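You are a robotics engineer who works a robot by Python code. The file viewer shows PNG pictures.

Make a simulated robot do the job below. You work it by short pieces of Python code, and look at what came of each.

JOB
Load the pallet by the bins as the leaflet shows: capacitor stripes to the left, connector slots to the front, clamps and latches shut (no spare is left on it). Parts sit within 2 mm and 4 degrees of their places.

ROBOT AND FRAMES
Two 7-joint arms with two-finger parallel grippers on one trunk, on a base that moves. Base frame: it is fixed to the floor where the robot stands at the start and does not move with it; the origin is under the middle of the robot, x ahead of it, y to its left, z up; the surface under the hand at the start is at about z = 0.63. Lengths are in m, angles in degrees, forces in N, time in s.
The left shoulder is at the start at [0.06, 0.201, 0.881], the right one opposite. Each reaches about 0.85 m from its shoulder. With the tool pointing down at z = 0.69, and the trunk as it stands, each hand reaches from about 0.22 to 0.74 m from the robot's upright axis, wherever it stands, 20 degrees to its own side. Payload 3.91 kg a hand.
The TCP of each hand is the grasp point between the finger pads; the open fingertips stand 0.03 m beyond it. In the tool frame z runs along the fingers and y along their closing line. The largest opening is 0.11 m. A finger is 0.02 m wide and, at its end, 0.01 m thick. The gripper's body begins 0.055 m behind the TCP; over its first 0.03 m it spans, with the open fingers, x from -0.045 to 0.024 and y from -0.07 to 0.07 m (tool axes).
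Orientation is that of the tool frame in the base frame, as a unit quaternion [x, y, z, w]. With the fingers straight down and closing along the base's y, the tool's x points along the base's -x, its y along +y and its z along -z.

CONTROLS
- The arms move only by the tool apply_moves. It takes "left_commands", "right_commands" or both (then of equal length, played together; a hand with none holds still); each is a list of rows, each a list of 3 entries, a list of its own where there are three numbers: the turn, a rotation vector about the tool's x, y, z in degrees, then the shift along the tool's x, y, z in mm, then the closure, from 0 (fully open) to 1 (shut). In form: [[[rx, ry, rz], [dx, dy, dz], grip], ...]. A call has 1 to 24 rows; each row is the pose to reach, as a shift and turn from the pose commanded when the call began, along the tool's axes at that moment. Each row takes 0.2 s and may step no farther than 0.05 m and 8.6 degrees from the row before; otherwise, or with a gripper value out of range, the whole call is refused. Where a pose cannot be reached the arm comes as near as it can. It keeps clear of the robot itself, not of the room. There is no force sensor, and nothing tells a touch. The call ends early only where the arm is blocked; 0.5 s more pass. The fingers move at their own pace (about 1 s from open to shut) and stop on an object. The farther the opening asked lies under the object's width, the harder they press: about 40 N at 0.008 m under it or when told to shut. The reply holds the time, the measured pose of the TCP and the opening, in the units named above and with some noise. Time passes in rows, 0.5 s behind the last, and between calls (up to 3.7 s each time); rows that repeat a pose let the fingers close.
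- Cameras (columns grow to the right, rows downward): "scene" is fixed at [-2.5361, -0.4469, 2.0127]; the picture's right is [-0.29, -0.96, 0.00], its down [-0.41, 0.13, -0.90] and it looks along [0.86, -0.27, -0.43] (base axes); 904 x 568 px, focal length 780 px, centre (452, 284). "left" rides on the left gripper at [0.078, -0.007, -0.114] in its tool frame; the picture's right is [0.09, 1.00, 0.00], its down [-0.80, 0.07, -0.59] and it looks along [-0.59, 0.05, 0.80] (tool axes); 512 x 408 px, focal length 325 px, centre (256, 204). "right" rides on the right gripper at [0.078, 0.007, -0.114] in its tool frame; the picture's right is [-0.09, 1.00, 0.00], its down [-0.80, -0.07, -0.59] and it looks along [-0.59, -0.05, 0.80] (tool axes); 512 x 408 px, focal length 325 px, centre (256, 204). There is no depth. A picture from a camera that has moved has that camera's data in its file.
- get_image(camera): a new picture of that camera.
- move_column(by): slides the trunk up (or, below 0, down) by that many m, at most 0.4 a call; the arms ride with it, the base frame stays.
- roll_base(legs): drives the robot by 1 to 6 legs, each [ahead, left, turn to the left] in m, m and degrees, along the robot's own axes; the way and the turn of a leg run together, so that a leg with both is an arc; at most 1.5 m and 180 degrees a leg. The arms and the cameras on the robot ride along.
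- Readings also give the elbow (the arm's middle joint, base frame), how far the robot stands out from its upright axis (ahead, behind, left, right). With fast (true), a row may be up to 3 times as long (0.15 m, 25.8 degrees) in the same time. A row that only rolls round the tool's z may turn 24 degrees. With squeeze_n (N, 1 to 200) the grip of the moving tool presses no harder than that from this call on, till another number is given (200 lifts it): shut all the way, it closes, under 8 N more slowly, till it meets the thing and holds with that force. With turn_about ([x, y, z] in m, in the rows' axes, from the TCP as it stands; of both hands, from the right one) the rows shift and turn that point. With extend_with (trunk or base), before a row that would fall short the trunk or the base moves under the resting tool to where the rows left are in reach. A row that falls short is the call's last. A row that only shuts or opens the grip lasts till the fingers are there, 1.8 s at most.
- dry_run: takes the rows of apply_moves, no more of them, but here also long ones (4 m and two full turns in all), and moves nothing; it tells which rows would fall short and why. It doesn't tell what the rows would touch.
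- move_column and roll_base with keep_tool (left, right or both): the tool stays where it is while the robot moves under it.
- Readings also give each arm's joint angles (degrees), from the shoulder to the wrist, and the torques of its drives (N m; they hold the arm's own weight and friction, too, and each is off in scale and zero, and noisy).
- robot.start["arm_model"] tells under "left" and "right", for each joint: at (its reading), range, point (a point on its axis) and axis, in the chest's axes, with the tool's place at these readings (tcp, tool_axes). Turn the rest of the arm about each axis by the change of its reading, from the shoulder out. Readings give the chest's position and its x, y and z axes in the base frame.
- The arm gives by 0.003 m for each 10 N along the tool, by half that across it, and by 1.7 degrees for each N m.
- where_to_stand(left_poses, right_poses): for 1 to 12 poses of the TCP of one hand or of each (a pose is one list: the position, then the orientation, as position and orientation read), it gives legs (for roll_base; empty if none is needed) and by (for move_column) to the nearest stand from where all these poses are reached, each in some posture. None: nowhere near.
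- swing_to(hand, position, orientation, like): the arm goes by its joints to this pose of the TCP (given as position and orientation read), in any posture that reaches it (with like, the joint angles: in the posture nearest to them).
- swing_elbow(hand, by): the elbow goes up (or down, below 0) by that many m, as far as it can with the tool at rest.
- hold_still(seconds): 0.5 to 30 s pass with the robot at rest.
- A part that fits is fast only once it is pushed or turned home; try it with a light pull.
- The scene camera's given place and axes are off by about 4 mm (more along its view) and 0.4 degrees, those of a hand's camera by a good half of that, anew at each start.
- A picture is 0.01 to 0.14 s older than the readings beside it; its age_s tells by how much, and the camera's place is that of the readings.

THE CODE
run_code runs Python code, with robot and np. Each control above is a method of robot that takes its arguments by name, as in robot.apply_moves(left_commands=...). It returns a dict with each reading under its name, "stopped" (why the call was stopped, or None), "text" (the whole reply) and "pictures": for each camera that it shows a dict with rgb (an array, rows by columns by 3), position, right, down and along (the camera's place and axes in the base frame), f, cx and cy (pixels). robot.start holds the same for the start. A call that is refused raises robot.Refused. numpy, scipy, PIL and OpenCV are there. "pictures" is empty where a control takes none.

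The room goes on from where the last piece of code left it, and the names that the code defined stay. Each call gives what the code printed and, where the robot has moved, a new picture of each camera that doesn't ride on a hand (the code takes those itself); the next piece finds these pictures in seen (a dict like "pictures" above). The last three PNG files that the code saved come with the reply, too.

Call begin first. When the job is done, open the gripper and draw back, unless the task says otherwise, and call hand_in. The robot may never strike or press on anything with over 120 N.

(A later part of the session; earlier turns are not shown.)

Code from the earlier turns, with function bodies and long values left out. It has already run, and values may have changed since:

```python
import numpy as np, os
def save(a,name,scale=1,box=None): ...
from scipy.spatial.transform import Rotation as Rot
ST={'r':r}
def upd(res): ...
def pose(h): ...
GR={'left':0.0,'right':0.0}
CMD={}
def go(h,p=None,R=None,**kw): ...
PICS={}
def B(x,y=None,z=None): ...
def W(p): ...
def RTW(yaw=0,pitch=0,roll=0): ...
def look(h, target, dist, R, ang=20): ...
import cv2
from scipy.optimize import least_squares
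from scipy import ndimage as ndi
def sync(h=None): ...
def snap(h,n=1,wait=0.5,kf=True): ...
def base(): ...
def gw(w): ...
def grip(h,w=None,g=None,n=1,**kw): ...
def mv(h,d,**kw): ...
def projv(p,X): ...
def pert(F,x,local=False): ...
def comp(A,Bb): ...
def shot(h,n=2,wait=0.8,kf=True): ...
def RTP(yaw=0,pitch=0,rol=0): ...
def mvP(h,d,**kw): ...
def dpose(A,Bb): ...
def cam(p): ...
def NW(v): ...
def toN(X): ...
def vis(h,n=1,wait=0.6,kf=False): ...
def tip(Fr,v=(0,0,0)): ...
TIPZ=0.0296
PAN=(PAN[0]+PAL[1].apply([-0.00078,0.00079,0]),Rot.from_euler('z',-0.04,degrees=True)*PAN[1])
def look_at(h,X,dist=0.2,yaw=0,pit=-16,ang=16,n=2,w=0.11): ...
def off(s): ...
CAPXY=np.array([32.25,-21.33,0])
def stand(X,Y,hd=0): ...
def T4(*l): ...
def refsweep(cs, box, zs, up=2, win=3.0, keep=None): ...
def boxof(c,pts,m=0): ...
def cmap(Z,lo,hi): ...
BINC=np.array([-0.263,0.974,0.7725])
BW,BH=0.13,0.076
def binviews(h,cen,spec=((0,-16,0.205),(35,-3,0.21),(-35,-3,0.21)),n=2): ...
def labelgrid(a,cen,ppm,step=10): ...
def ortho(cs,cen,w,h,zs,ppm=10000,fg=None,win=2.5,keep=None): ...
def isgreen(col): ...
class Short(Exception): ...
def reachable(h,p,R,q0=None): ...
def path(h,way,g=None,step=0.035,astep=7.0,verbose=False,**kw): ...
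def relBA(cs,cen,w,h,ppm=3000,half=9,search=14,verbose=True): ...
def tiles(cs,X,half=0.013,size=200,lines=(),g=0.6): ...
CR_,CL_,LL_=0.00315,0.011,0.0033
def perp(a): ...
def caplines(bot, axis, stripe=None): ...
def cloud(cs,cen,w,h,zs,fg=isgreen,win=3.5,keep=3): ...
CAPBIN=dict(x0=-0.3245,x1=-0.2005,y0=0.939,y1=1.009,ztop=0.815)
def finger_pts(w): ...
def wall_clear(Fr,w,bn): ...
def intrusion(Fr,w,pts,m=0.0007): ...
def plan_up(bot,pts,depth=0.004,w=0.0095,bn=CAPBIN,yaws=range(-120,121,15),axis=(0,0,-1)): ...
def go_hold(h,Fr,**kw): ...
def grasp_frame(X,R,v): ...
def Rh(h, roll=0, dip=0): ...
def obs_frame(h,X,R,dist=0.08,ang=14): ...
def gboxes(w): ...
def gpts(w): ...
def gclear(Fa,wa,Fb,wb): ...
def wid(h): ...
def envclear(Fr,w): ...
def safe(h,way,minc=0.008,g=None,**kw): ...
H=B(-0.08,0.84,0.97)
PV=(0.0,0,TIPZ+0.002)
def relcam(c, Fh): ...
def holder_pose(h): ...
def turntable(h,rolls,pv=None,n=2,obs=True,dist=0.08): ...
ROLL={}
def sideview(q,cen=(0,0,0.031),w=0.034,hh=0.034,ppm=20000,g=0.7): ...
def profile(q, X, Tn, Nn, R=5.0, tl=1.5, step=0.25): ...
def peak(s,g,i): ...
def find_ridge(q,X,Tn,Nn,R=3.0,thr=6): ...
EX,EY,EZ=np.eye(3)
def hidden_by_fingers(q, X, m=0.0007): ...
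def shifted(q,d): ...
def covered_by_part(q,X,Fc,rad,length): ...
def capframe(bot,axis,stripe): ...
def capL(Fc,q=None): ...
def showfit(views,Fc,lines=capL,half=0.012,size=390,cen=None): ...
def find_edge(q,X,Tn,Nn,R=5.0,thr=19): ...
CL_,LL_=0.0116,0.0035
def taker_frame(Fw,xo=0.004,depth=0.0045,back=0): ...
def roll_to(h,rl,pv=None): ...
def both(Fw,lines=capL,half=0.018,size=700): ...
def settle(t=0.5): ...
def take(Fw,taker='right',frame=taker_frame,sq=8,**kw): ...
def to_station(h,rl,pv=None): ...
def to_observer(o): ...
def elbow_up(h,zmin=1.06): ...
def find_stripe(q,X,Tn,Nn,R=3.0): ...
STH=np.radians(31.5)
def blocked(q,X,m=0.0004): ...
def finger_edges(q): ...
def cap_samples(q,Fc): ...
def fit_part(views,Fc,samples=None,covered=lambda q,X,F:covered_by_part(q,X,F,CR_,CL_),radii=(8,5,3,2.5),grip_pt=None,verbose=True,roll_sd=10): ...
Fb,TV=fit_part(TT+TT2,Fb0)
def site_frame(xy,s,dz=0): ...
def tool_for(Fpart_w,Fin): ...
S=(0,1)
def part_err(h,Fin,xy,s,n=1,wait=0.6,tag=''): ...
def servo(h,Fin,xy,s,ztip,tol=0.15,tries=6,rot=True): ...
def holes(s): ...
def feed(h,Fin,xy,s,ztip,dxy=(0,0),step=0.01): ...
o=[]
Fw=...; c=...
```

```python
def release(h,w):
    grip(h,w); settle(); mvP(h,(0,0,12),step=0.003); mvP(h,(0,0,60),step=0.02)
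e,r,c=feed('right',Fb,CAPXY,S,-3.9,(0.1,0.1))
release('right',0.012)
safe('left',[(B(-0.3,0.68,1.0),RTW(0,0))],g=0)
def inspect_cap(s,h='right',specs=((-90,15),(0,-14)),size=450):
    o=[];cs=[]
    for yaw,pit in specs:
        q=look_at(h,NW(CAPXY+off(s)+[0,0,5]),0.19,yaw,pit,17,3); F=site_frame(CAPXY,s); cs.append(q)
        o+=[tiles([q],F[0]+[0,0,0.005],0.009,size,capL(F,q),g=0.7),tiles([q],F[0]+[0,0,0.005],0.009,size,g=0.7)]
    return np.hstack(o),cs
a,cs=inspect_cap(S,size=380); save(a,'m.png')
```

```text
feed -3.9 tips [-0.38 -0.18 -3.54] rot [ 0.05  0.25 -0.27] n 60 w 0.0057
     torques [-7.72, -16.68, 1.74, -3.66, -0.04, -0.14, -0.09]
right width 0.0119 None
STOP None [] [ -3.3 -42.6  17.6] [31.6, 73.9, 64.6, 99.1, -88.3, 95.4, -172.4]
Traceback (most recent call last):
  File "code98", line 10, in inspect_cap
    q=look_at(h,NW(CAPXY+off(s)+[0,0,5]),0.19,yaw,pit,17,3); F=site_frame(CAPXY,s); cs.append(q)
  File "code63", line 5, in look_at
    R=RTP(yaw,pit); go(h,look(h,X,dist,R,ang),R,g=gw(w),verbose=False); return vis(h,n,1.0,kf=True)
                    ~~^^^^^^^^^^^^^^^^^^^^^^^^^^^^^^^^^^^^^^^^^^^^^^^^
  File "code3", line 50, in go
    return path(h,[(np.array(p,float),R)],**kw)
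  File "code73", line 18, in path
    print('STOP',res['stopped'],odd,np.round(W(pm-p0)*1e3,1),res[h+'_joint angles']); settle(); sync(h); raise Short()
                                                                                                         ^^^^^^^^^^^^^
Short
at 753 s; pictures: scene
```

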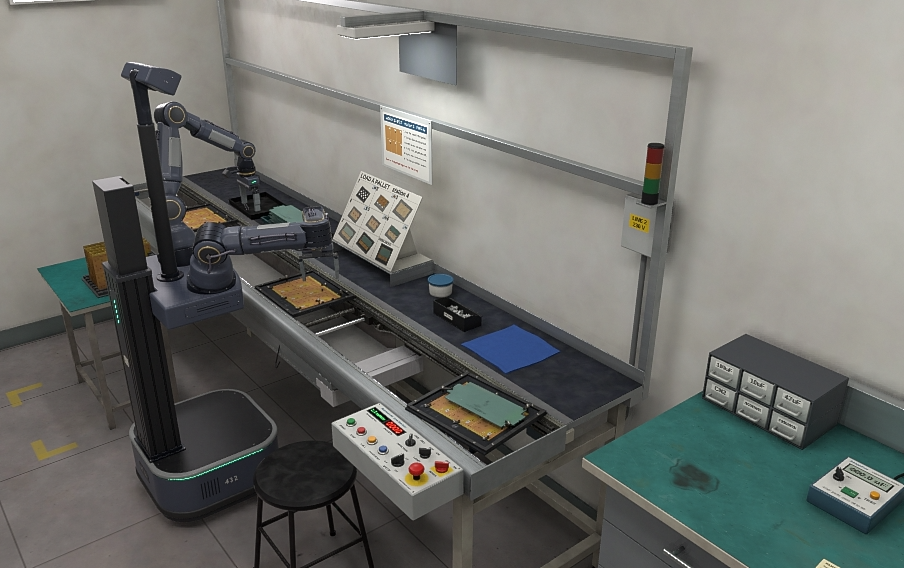

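```python
def yaw_of(R):
    d=W(R.apply([-1,0,0])); return np.degrees(np.arctan2(-d[0],d[1]))
print(yaw_of(CMD['right'][1]),toN(tip(CMD['right'])))
p=CMD['right'][0]+[0,0,0.04]
path('right',[(p,CMD['right'][1]),(p,RTP(150)),(p,RTP(80)),(p,RTP(0))],verbose=True); elbow_up('right',1.15)
def via(h,p,R,**kw):
    y0,y1=yaw_of(CMD[h][1]),yaw_of(R); way=[(np.array(p),R)]
    if abs(y0-y1)>120: way=[((CMD[h][0]+p)/2+[0,0,0.01],RTW((y0+y1)/2))]+way
    return safe(h,way,**kw)
def look_at(h,X,dist=0.2,yaw=0,pit=-16,ang=16,n=2,w=0.11):
    R=RTP(yaw,pit); via(h,look(h,X,dist,R,ang),R,g=gw(w)); return vis(h,n,1.0,kf=True)
a,cs=inspect_cap(S,size=380); save(a,'m.png'); print([np.round(toN(tip(c['tool']))) for c in cs])
```

```text
-124.82226624316796 [42.7783 48.7633 54.1291]
right at [0.1705 0.72   0.8825] w 0.11 q [37.3, 61.3, 65.2, 104.4, -76.8, 78.2, 57.4]
[array([43., 48., 47.]), array([39., 87., 37.])]
at 770 s; pictures: scene, m.png
```

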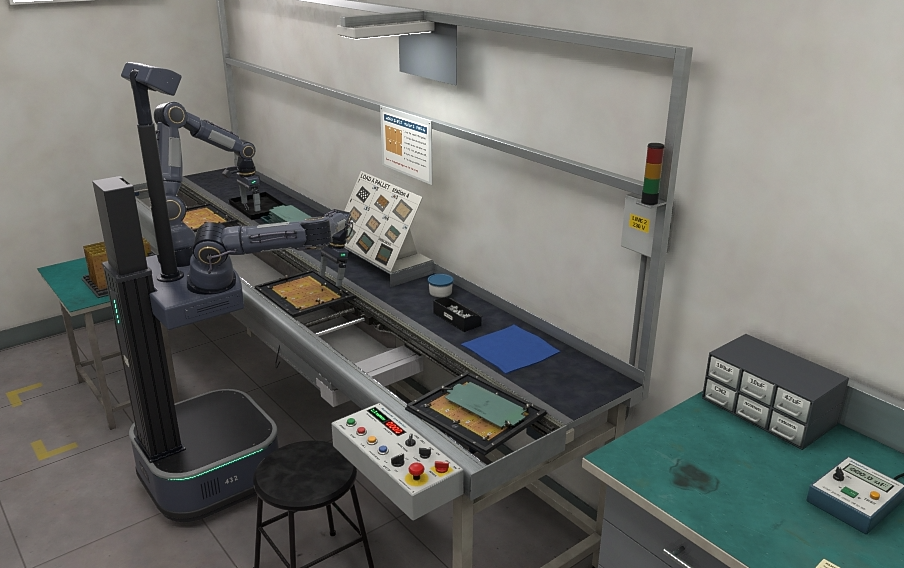

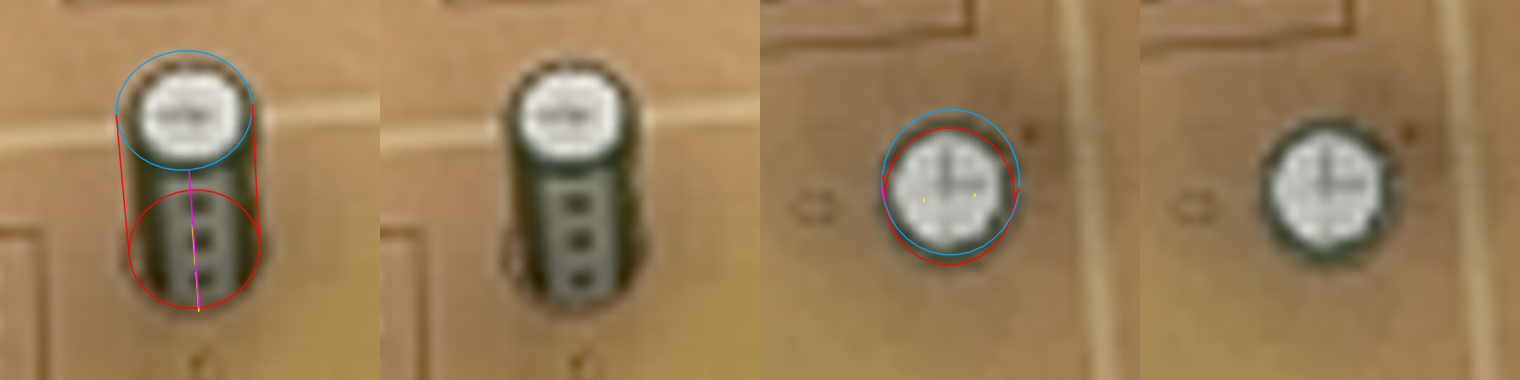

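```python
def lum_edge(q,X,Tn,Nn,R,sign,ch=0,thr=6):
    p=profile(q,X,Tn,Nn,R+1,tl=1.0)
    if p is None: return None
    uv,n,s,c=p; g=sign*ndi.gaussian_filter1d(c[:,ch],1.5,order=1)/0.25; i=np.argmax(np.where(np.abs(s)<=R,g,-1e9))
    return (uv+n*peak(s,g,i),n) if g[i]>thr else None
def fit_seated_cap(cs,s):
    F=site_frame(CAPXY,s); F0=F; b=np.zeros(3)
    for R_ in (2.5,1.5,1.2):
        obs=[]
        for i,q in enumerate(cs):
            O,R=F; a=R.apply(EZ); v=q['position']-O; el=v@a/np.linalg.norm(v); v-=a*(v@a); v/=np.linalg.norm(v); u=np.cross(a,v)
            if el<0.93:
                for z in np.arange(0.002,0.0105,0.0007):
                    for k in (1,-1):
                        X=O+a*z+k*u*CR_; r=lum_edge(q,X,a,k*u,R_,1)
                        if r: obs.append((i,X,*r,0))
                if R.apply(-EX)@v>0.85:
                    for z in np.arange(0.0012,0.0098,0.0006):
                        for k in (1,-1):
                            X=O+R.apply([-CR_*np.cos(STH),k*CR_*np.sin(STH),z]); r=lum_edge(q,X,a,R.apply([np.sin(STH),k*np.cos(STH),0]),R_,-1,2,4)
                            if r: obs.append((i,X,*r,1))
            for t in np.linspace(0,2*np.pi,20,endpoint=False):
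                nn=R.apply([np.cos(t),np.sin(t),0]); X=O+a*0.0112+nn*0.0024; r=lum_edge(q,X,np.cross(a,nn),nn,R_,-1,2,15)
                if r: obs.append((i,X,*r,2))
        I=np.array([o[0] for o in obs]);L=F[1].inv().apply(np.array([o[1] for o in obs])-F[0]);UV=np.array([o[2] for o in obs]);N=np.array([o[3] for o in obs]);K=np.array([o[4] for o in obs])
        def f_(x):
            G=pert(F,x[:6],True);P=G[0]+G[1].apply(L);r=np.zeros(len(I))
            for i,q in enumerate(cs): m=I==i; r[m]=((UV[m]-projv(q,P[m]))*N[m]).sum(1)
            return np.r_[(r-x[6:9][K])/0.15,(toN(G[0])[2])/0.3,(PAN[1].inv()*G[1]).as_rotvec(degrees=True)[:2]/1.0,x[5]/20,x[6:9]/0.5]
        sol=least_squares(f_,np.r_[np.zeros(6),b],loss='soft_l1'); F=pert(F,sol.x[:6],True); b=sol.x[6:9]
    e=toN(F[0])-toN(F0[0]); r=(PAN[1].inv()*F[1]).as_rotvec(degrees=True)
    print('cap',s,'offset',e.round(2),'rot',r.round(1),'n',np.bincount(K,minlength=3),'res',np.median(np.abs(sol.fun[:len(I)])).round(2)); return F
cs2=cs+[look_at('right',NW(CAPXY+off(S)+[0,0,5]),0.19,y,25,17,3) for y in (-75,-100)]
for sub in ([0,1],[2,1],[3,1],[0,1,2,3]): F=fit_seated_cap([cs2[i] for i in sub],S)
save(np.hstack([tiles([q],F[0]+[0,0,0.005],0.009,380,capL(F,q),g=0.7) for q in cs2]),'m.png')
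```

```text
cap (0, 1) offset [-0.26 -0.23  0.13] rot [0.3 0.5 0.3] n [26 30 40] res 0.31
cap (0, 1) offset [-0.23 -0.18  0.19] rot [0.5 0.3 1.7] n [26 30 40] res 0.35
cap (0, 1) offset [-0.09 -0.23  0.17] rot [ 0.2 -0.4 -0.3] n [26 30 40] res 0.35
cap (0, 1) offset [-0.1  -0.21  0.17] rot [ 0.4 -0.4  0.6] n [78 90 80] res 0.41
at 776 s; pictures: scene, m.png
```

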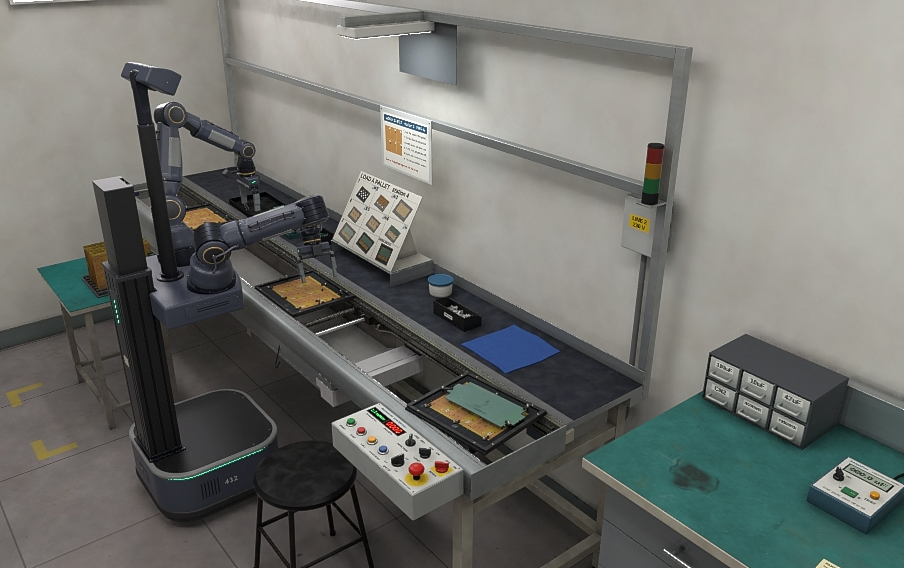

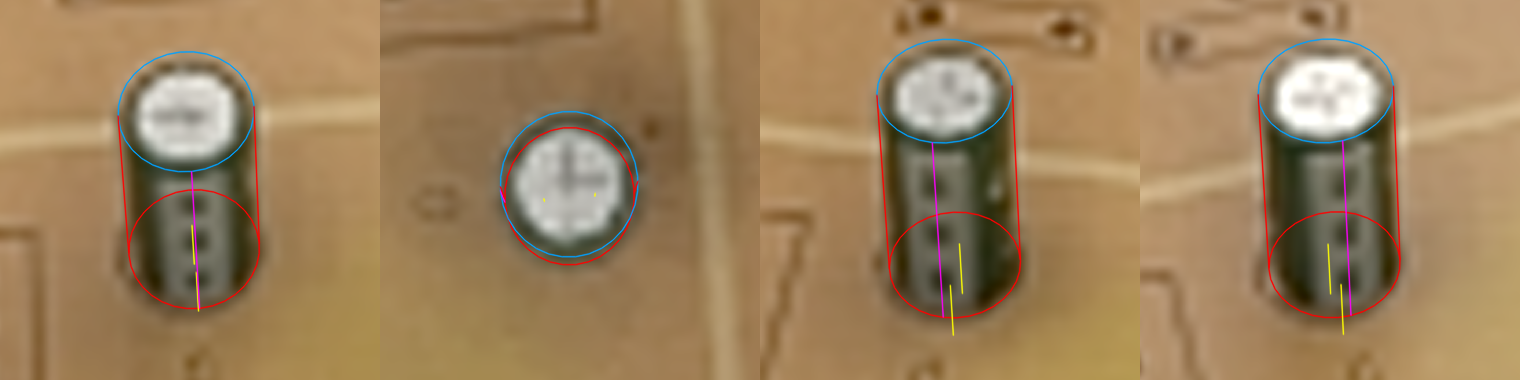

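```python
def park_right():
    via('right',CMD['right'][0]+[0,0,0.06],CMD['right'][1]); b=base(); via('right',B(b[0]+0.33,b[1]+0.36,1.0),RTW(0,0),g=0); elbow_up('right',1.2)
def to_capbin():
    stand(-0.07,0.38)
    via('left',B(-0.28,0.9,0.98),RTW(0,0),g=0); snap('left'); via('left',B(-0.27,0.95,0.92),RTW(0,0)); snap('left')
def survey(h='left',cen=BINC,w=BW,hh=BH,spec=((0,-16,0.215),(40,-3,0.215),(-40,-3,0.215),(0,4,0.215)),zr=(0.768,0.790),fg=isgreen,lo=0.770,hi=0.786,ppm=10000,win=3.5):
    cs=binviews(h,cen,spec); cs,X=relBA(cs,[cen[0],cen[1],cen[2]+0.003],w+0.04,hh+0.034)
    col,Zr=ortho(cs,cen,w,hh,np.arange(*zr,0.0005),ppm,win=win,keep=3); hm=cmap(Zr,lo,hi)*fg(col)[...,None]
    save(np.vstack([labelgrid(col*1.15,cen,ppm),labelgrid(hm*0.7+col*0.3,cen,ppm)]),'m.png'); return cs
park_right(); to_capbin(); CB5=survey()
UP=dict(U2=(-.2938,.9910,.7805),U4=(-.3170,.9645,.7805),U5=(-.2955,.9473,.7805),U6=(-.2109,1.0,.7805))
save(np.vstack([tiles(CB5,B(x),0.009,250,caplines(B(x),[0,0,-1])) for x in UP.values()]),'m2.png')
```

```text
base [-0.0716  0.3791 -0.3   ] None
tracks 209 res 0.43001280070087944 -> 0.14040097626633496 [[0.1, 0.5, -0.1], [-0.2, -0.3, 0.1], [-0.0, -0.0, -0.2], [0.1, 0.0, 0.5]]
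at 797 s; pictures: scene, m.png, m2.png
```

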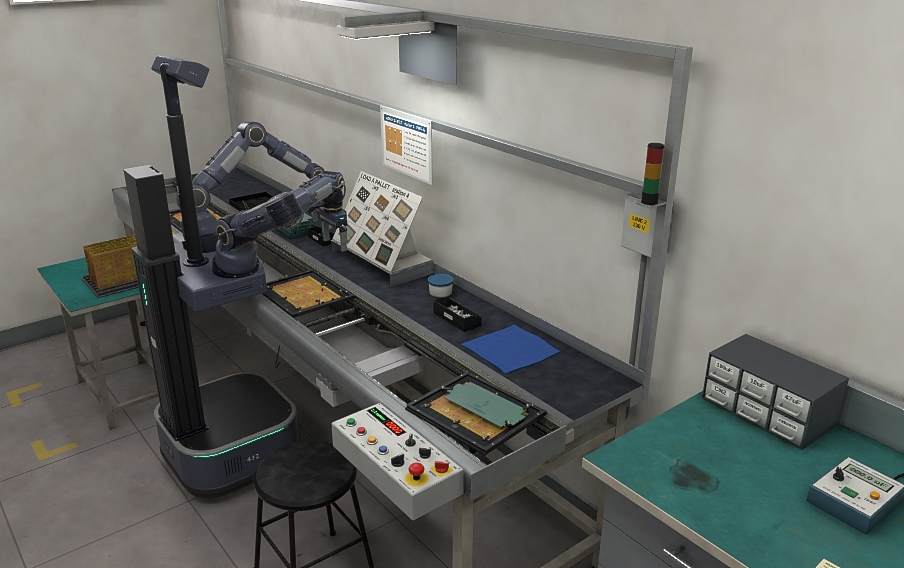

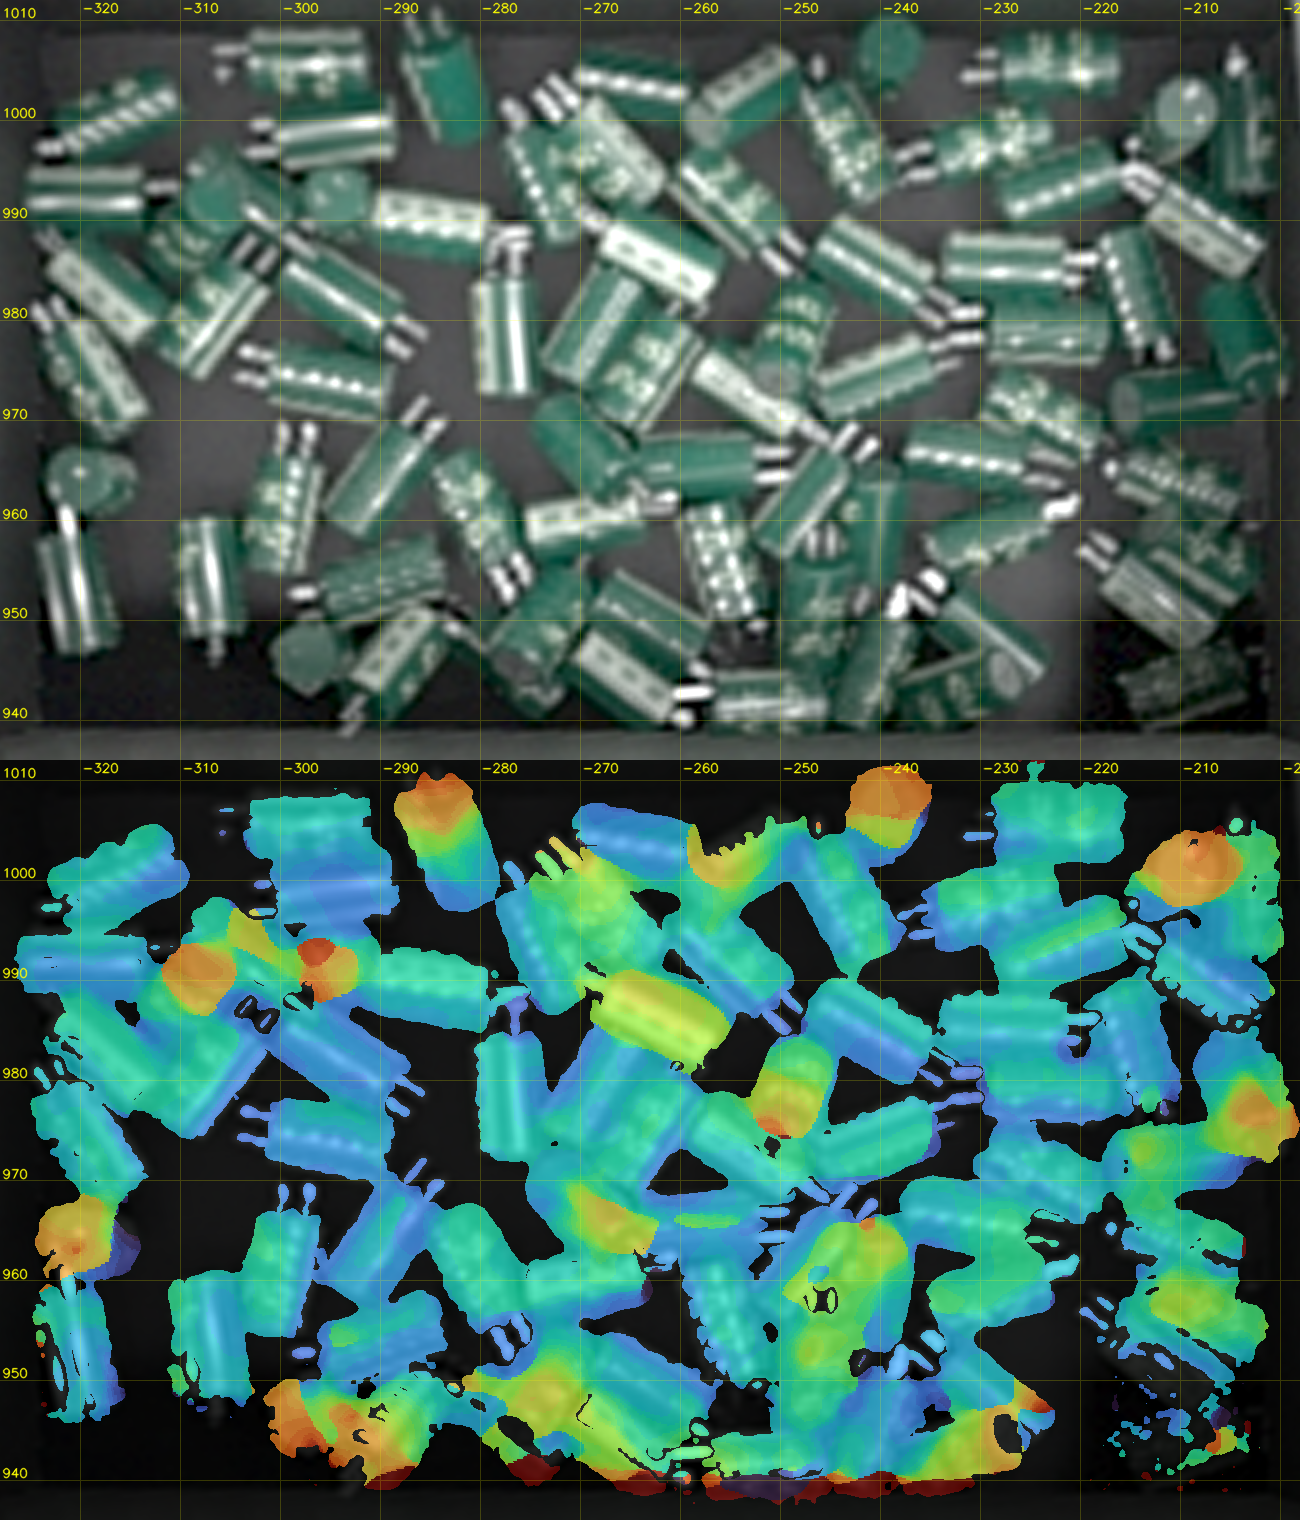

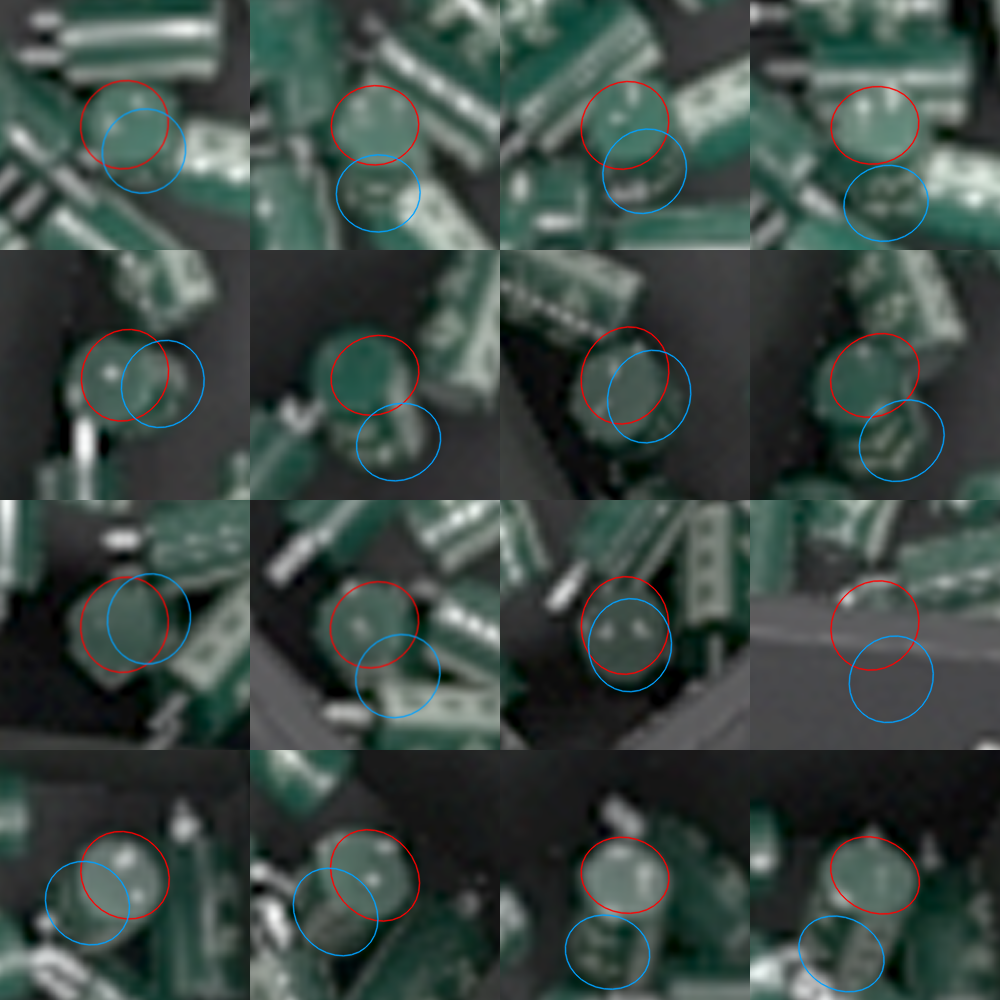

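```python
def pick(h,GF,w=0.0105,sq=8,bn=None,hover=0.012,up=0.09,show=None):
    ok,q=reachable(h,*GF); wc=wall_clear(GF,w,bn or CAPBIN); print('reach',ok,np.round(q),'wall',round(wc*1e3,1))
    if not ok or wc<0.001: raise Short()
    a=GF[1].apply([0,0,-1]); 
    mv(h,(0,0,max(0,0.90-CMD[h][0][2])+0.001)); via(h,GF[0]+a*0.075,GF[1],g=gw(w)); settle()
    go(h,GF[0]+a*hover,GF[1],step=0.012); c=shot(h,1,0.5,kf=False); PICS['pre']=c
    go(h,GF[0],GF[1],step=0.003); settle(); d=dpose(pose(h),CMD[h]); print('at depth err',d.round(1),ST['r'][h+'_joint torques'])
    grip(h,g=1,squeeze_n=sq); settle(0.8); PICS['gripped']=shot(h,1,0.5,kf=False)
    go(h,GF[0]+a*0.012,GF[1],step=0.003); go(h,GF[0]+a*up,GF[1],step=0.015); c=shot(h,2,0.5); print('lifted width',c['w']); PICS['lifted']=c
    save(np.hstack([tiles([PICS[k]],tip(PICS[k]['tool'],(3,0,2)),0.02,500,show if k!='lifted' and show else ()) for k in ('pre','gripped','lifted')]),'m.png')
def stripe_angle(views,Fc,zs):
    th=np.radians(np.arange(0,360,4)); acc=np.zeros(len(th)); ws=np.zeros(len(th))
    for q in views:
        for i,t in enumerate(th):
            nn=Fc[1].apply([np.cos(t),np.sin(t),0]); P=np.array([Fc[0]+Fc[1].apply([0,0,z])+nn*CR_ for z in zs]); v=q['position']-P.mean(0); v/=np.linalg.norm(v)
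            if nn@v<0.55: continue
            P=np.array([X for X in P if not blocked(q,X)])
            if len(P)<4: continue
            uv=(projv(q,P)-.5).astype(np.float32); col=cv2.remap(q['rgb'],uv[:,0:1],uv[:,1:2],cv2.INTER_LINEAR)[:,0].astype(float)
            acc[i]+=np.median(col[:,0]/(col[:,1]+1))*(nn@v); ws[i]+=nn@v
    s=np.where(ws>0,acc/(ws+1e-9),0.3); k=ndi.uniform_filter1d(np.minimum(s,0.9),15,mode='wrap'); i=np.argmax(k); print('stripe score',k.max().round(2),np.median(k).round(2))
    return np.degrees(th[i])
def fit_cap(views,F0):
    nost=lambda q,F:[o for o in cap_samples(q,F) if o[3] not in('st','ld')]
    F,TV=fit_part(views,F0,samples=nost,verbose=False,radii=(9,6,4))
    a=stripe_angle(TV,F,np.arange(0.001,0.0105,0.0006)); F=(F[0],F[1]*Rot.from_euler('z',a-180,degrees=True))
    return fit_part(views,F)
def left_to_station(rl):
    p=CMD['left'][0]; via('left',p+[0,0,max(0.0,0.97-p[2])+0.001],CMD['left'][1])
    via('left',B(-0.3,0.88,0.98),RTW(-40,0),step=0.025,astep=6)
    safe('left',[grasp_frame(H+B(-0.1,0,0),Rh('left',0,30),PV),grasp_frame(H,Rh('left',0),PV)],step=0.025,astep=6); ROLL['left']=0; elbow_up('left')
    Fo=obs_frame('right',H,RTW(0,1),0.08,16); safe('right',[(Fo[0]+B(0.15,-0.05,0.05),Fo[1]),Fo],g=gw(0.014))
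def inspect_left(F0):
    left_to_station(0); TT=turntable('left',[106.6,16.6,-73.4,-163.4],obs=False); elbow_up('left')
    F,TV=fit_cap(TT,F0); save(showfit(TV,F),'m2.png'); return F,TT
U=B(-.3180,.9643,.7803); GF=grasp_frame(U,RTW(-90,0),(0.0066,0,TIPZ-0.0042))
pick('left',GF,show=caplines(U,[0,0,-1]))
Fc,TT=inspect_left(capframe((0.0066,0,TIPZ-0.005),(0,0,1),(1,0,0)))
```

```text
reach True [ 10.  59.   7.  73. -34.  51. -74.] wall 3.1
STOP None [] [-1.5 -2.5 19.9] [8.4, 56.5, 5.6, 71.3, -30.2, 55.9, -76.8]
Traceback (most recent call last):
  File "code102", line 38, in <module>
    pick('left',GF,show=caplines(U,[0,0,-1]))
    ~~~~^^^^^^^^^^^^^^^^^^^^^^^^^^^^^^^^^^^^^
  File "code102", line 7, in pick
    go(h,GF[0]+a*hover,GF[1],step=0.012); c=shot(h,1,0.5,kf=False); PICS['pre']=c
    ~~^^^^^^^^^^^^^^^^^^^^^^^^^^^^^^^^^^
  File "code3", line 50, in go
    return path(h,[(np.array(p,float),R)],**kw)
  File "code73", line 18, in path
    print('STOP',res['stopped'],odd,np.round(W(pm-p0)*1e3,1),res[h+'_joint angles']); settle(); sync(h); raise Short()
                                                                                                         ^^^^^^^^^^^^^
Short
at 805 s; pictures: scene
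```

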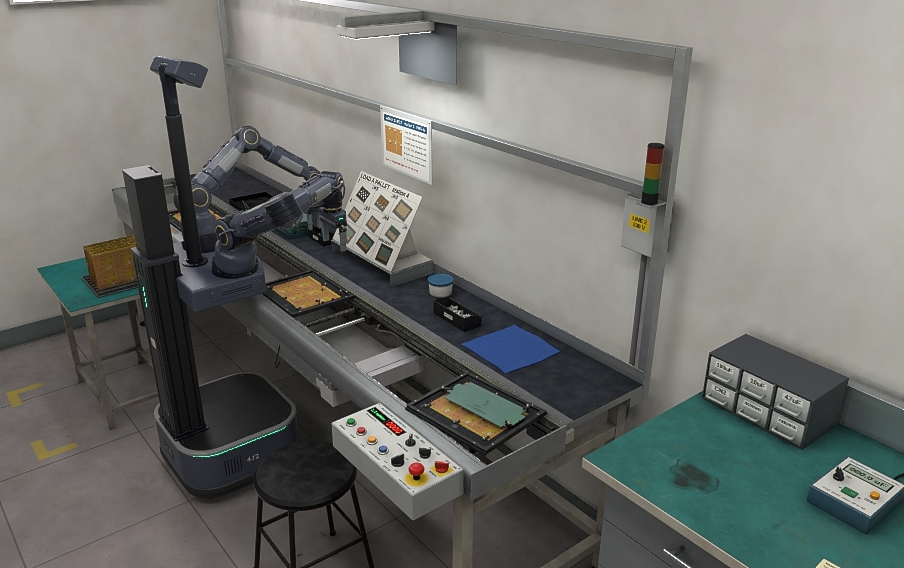

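```python
print(ST['r']['left_joint torques'],W(tip(pose('left')))); c0=cam(snap('left',1,0,kf=False))
res=upd(robot.apply_moves(left_commands=[[[0,0,0],[0,0,-20],GR['left']],[[0,0,0],[0,0,-40],GR['left']],[[0,0,0],[0,0,-60],GR['left']]])); settle(); sync('left')
print(ST['r']['left_joint torques'],W(tip(pose('left'))))
c=shot('left',2)
save(np.hstack([tiles([c0],tip(c0['tool']),0.04,700),tiles([c],tip(c0['tool']),0.04,700)]),'m.png')
```

```text
[-1.15, 2.55, -0.6, 1.12, -0.04, -3.18, -0.01] [-0.313   0.9613  0.8079]
[-6.22, -16.98, 2.66, -4.44, 0.07, 0.04, -0.03] [-0.3098  0.9637  0.8486]
at 811 s; pictures: scene, m.png
```

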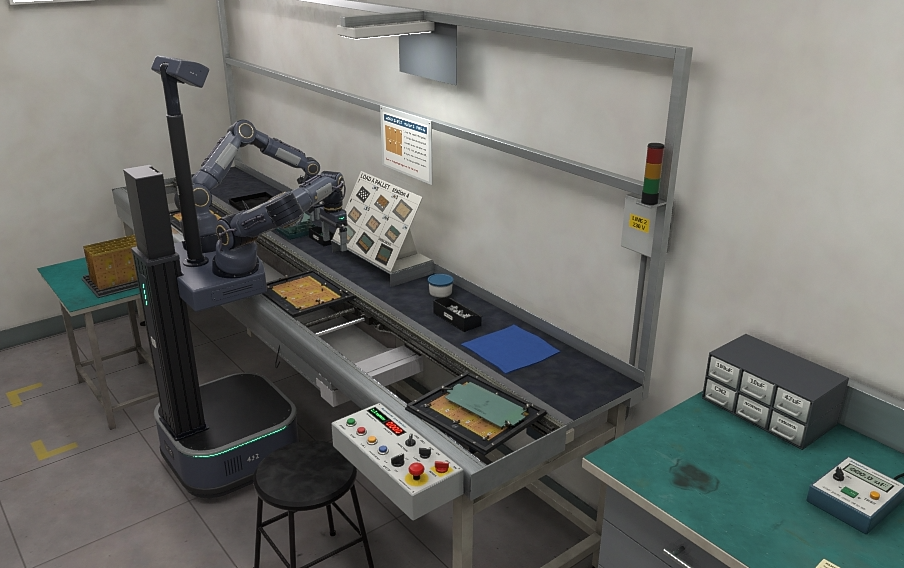

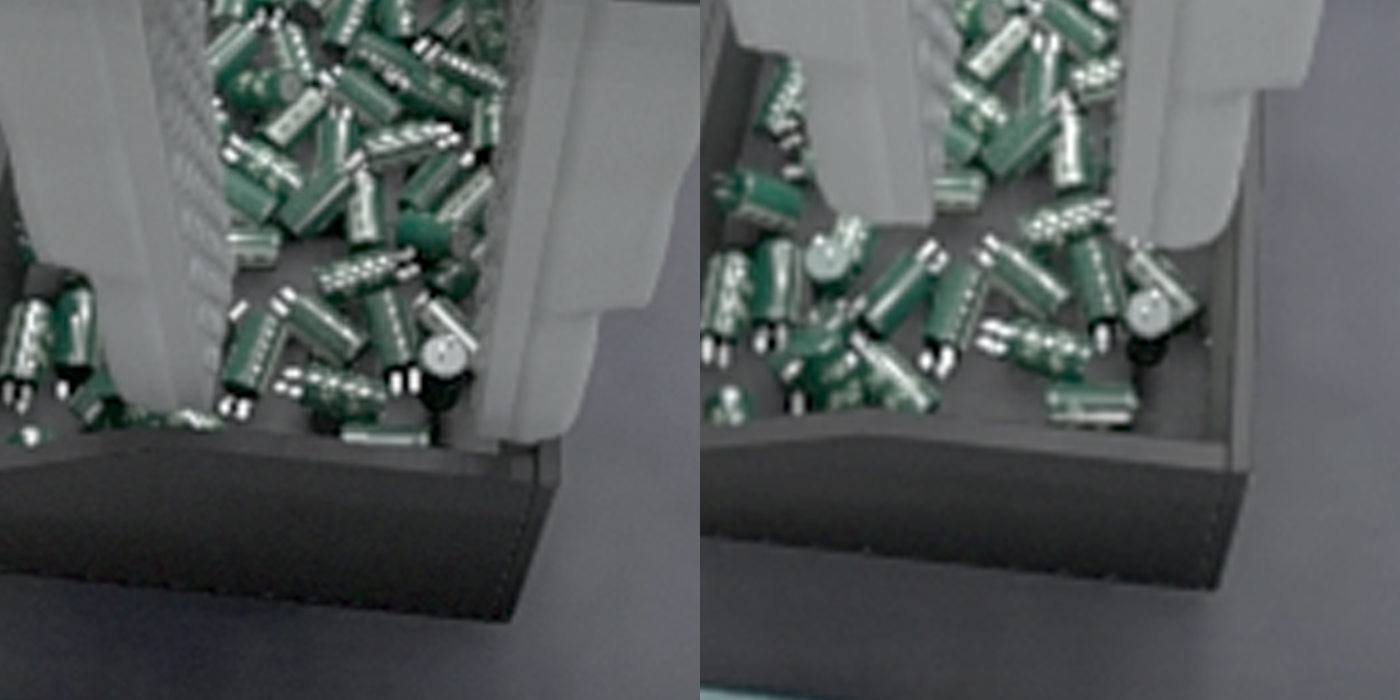

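```python
print(c0['w'],c['w'],ST['r']['left_width'])
def setw(h,w):
    grip(h,w,squeeze_n=200)
    for k in range(4):
        if abs(ST['r'][h+'_width']-w)<0.0015: return
        settle()
    print('width not reached',ST['r'][h+'_width']); raise Short()
def guarded(h,p,R,step=0.003,chunk=0.008,lim=0.0035):
    p0=CMD[h][0].copy(); n=max(1,int(np.ceil(np.linalg.norm(p-p0)/chunk)))
    for i in range(1,n+1):
        go(h,p0+(p-p0)*i/n,R,step=step); d=pose(h)[0]-CMD[h][0]; back=(p0-p)/np.linalg.norm(p0-p)
        if d@back>lim*0.7:
            settle(); d=pose(h)[0]-CMD[h][0]
            if d@back>lim: print('blocked',W(d)*1e3,'at',W(tip(CMD[h]))); go(h,CMD[h][0]+back*0.02,R); raise Short()
def pick(h,GF,w=0.0105,sq=8,bn=None,hover=0.012,up=0.09,show=None):
    ok,q=reachable(h,*GF); wc=wall_clear(GF,w,bn or CAPBIN); print('reach',ok,np.round(q),'wall',round(wc*1e3,1))
    if not ok or wc<0.001: raise Short()
    a=GF[1].apply([0,0,-1])
    mv(h,(0,0,max(0,0.90-CMD[h][0][2])+0.001)); setw(h,w); via(h,GF[0]+a*0.075,GF[1]); snap(h)
    go(h,GF[0]+a*0.046,GF[1],step=0.012); guarded(h,GF[0]+a*hover,GF[1],0.005); c=shot(h,1,0.5,kf=False); PICS['pre']=c
    guarded(h,GF[0],GF[1],0.002,0.006); settle(); d=dpose(pose(h),CMD[h]); print('at depth err',d.round(1),ST['r'][h+'_joint torques'])
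    grip(h,g=1,squeeze_n=sq); settle(0.8); PICS['gripped']=shot(h,1,0.5,kf=False)
    go(h,GF[0]+a*0.012,GF[1],step=0.003); go(h,GF[0]+a*up,GF[1],step=0.015); c=shot(h,2,0.5); print('lifted width',c['w']); PICS['lifted']=c
    save(np.hstack([tiles([PICS[k]],tip(PICS[k]['tool'],(3,0,2)),0.02,500,show if k!='lifted' and show else ()) for k in ('pre','gripped','lifted')]),'m.png')
mv('left',(0,0,0.03)); setw('left',0.11); snap('left'); setw('right',0.11)
for d in ((0.02,0,0),(0.02,0,0.01),(0,0,-0.01)): mv('left',d); snap('left')
CB5=survey()
save(np.vstack([tiles(CB5,B(x),0.009,250,caplines(B(x),[0,0,-1])) for x in UP.values()]),'m2.png')
```

```text
0.0322 0.0135 0.0135
left width 0.1099 None
right width 0.11 None
tracks 204 res 0.2140559269665374 -> 0.13822856340944867 [[-0.0, -0.0, -0.9], [0.1, -0.0, 0.4], [-0.0, -0.2, -0.3], [-0.1, 0.4, 0.1]]
at 831 s; pictures: scene, m.png, m2.png
```

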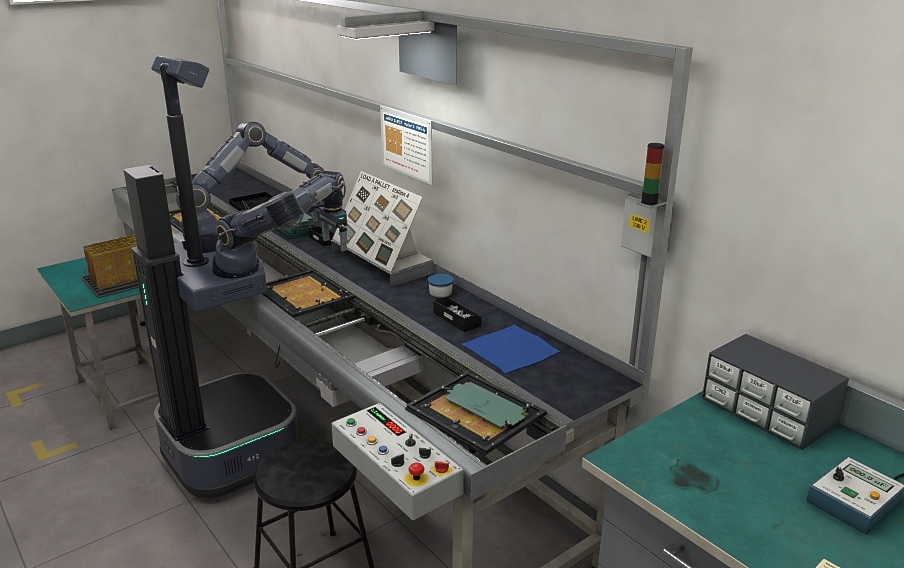

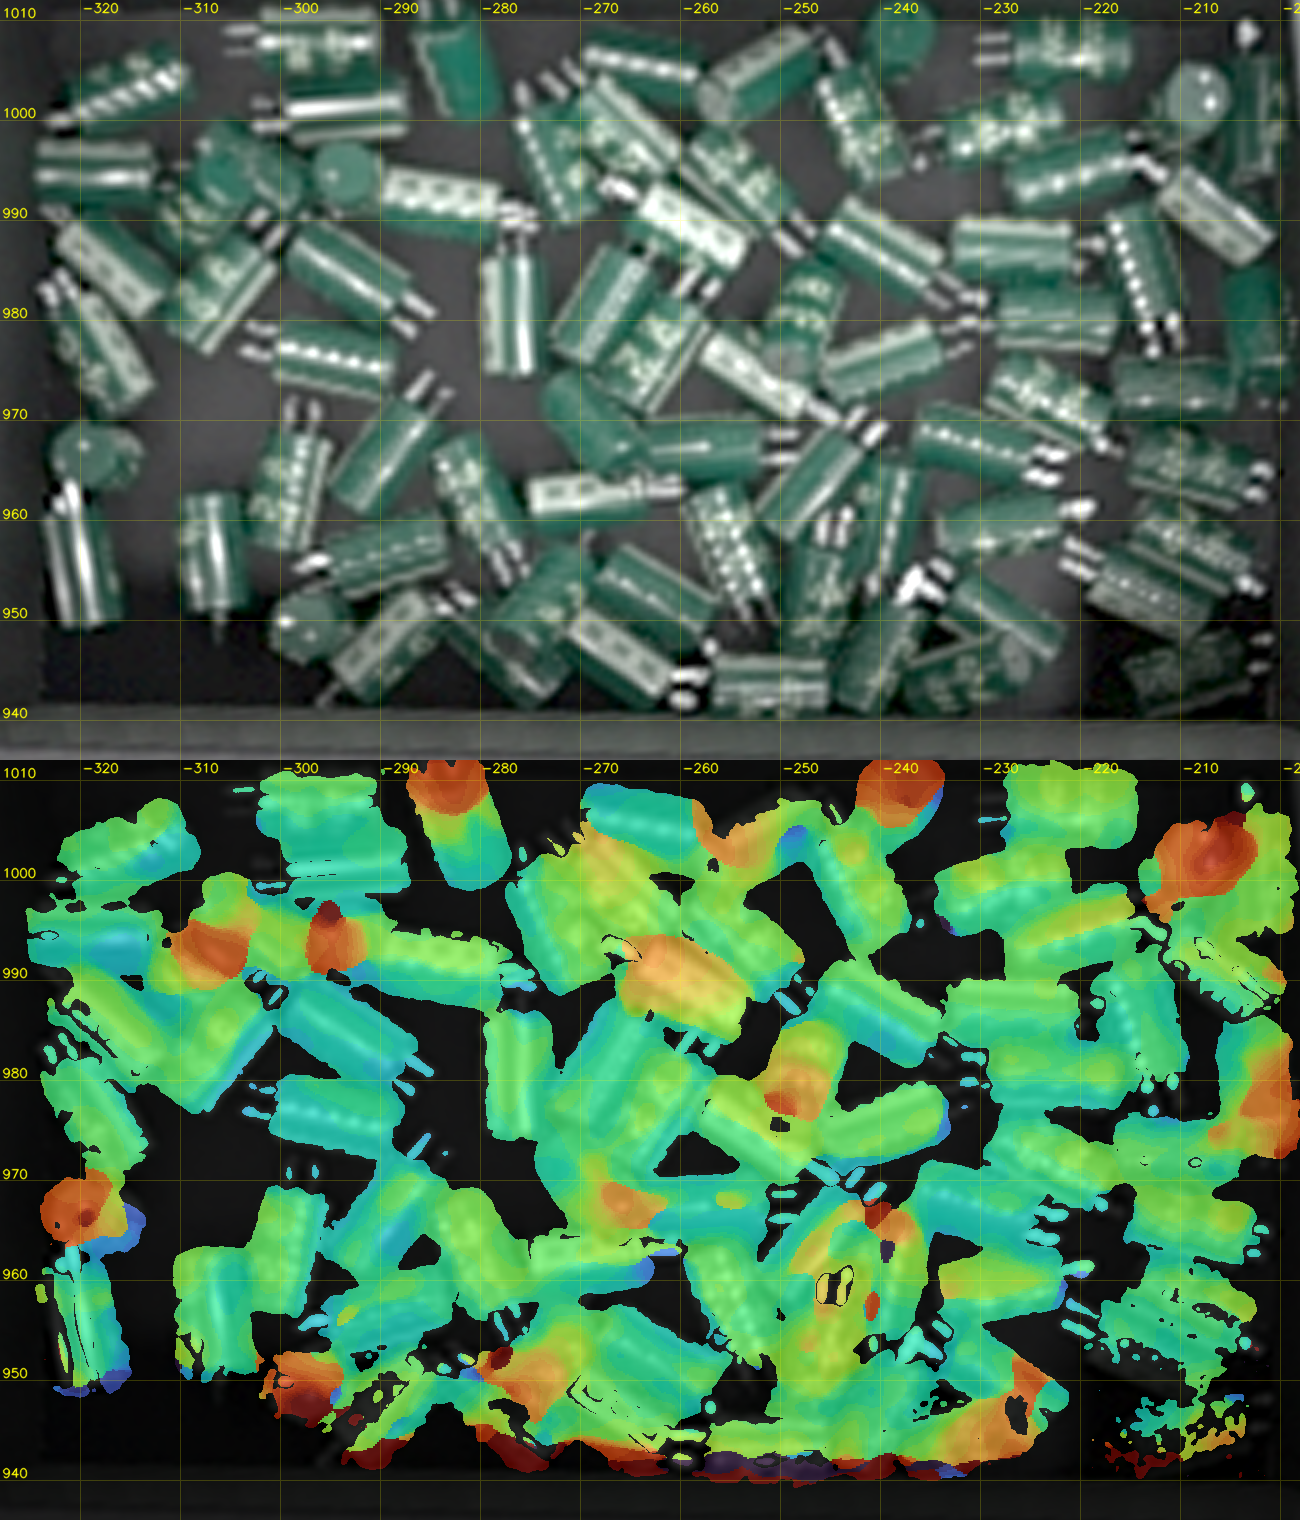

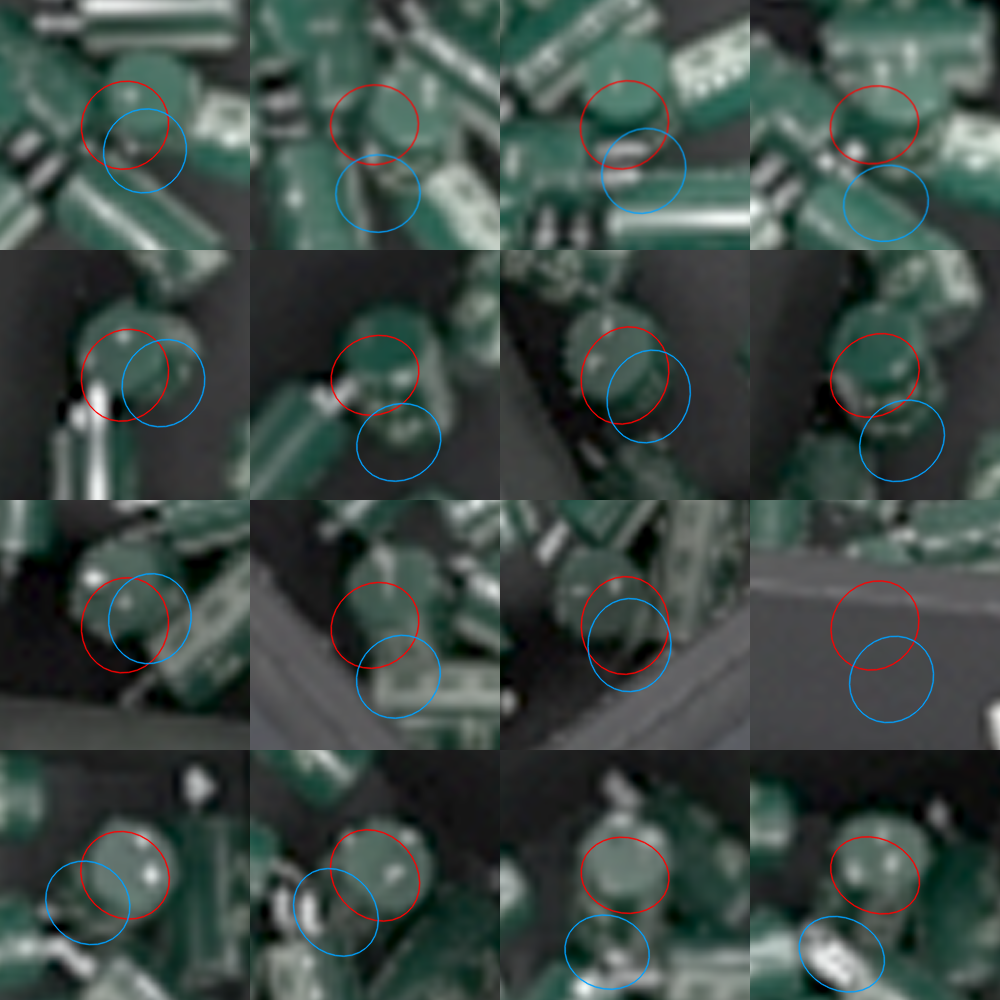

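```python
ZUP=0.7817
CAPBIN=dict(x0=-0.3238,x1=-0.2000,y0=0.9415,y1=1.010,ztop=0.815)
U=B(-.3171,.9666,ZUP); GF=grasp_frame(U,RTW(-90,0),(0.0064,0,TIPZ-0.0046))
pick('left',GF,show=caplines(U,[0,0,-1]))
Fc,TT=inspect_left(capframe((0.0064,0,TIPZ-0.0046),(0,0,1),(1,0,0)))
```

```text
reach True [ 11.  59.   8.  72. -35.  52. -74.] wall 3.1
left width 0.0107 None
at depth err [-0.   0.6  0.6 -0.1 -0.1  0.3] [-6.48, -18.15, 2.88, -3.4, 0.09, -0.02, 0.0]
left width 0.005 None
lifted width 0.0056
stripe score 0.88 0.45
{'fs': (32, 0.16), 'ft': (36, 0.12), 'ld': (24, 0.02), 'cb': (5, 0.37), 'fi': (48, 0.16), 'ct': (12, 0.31), 'cs': (72, 0.46)} bias [ 1.33 -0.35  0.   -0.17] shift [[0.14, -0.35], [-0.21, -0.3], [0.18, 0.23], [-0.02, -0.16]]
origin [ 6.49 -0.02 24.8 ] axis [-0.0161  0.0002  0.9999] x [ 0.783 -0.621  0.013] lead tips [ 6.54 -0.02 21.3 ]
at 877 s; pictures: scene, m.png, m2.png
```

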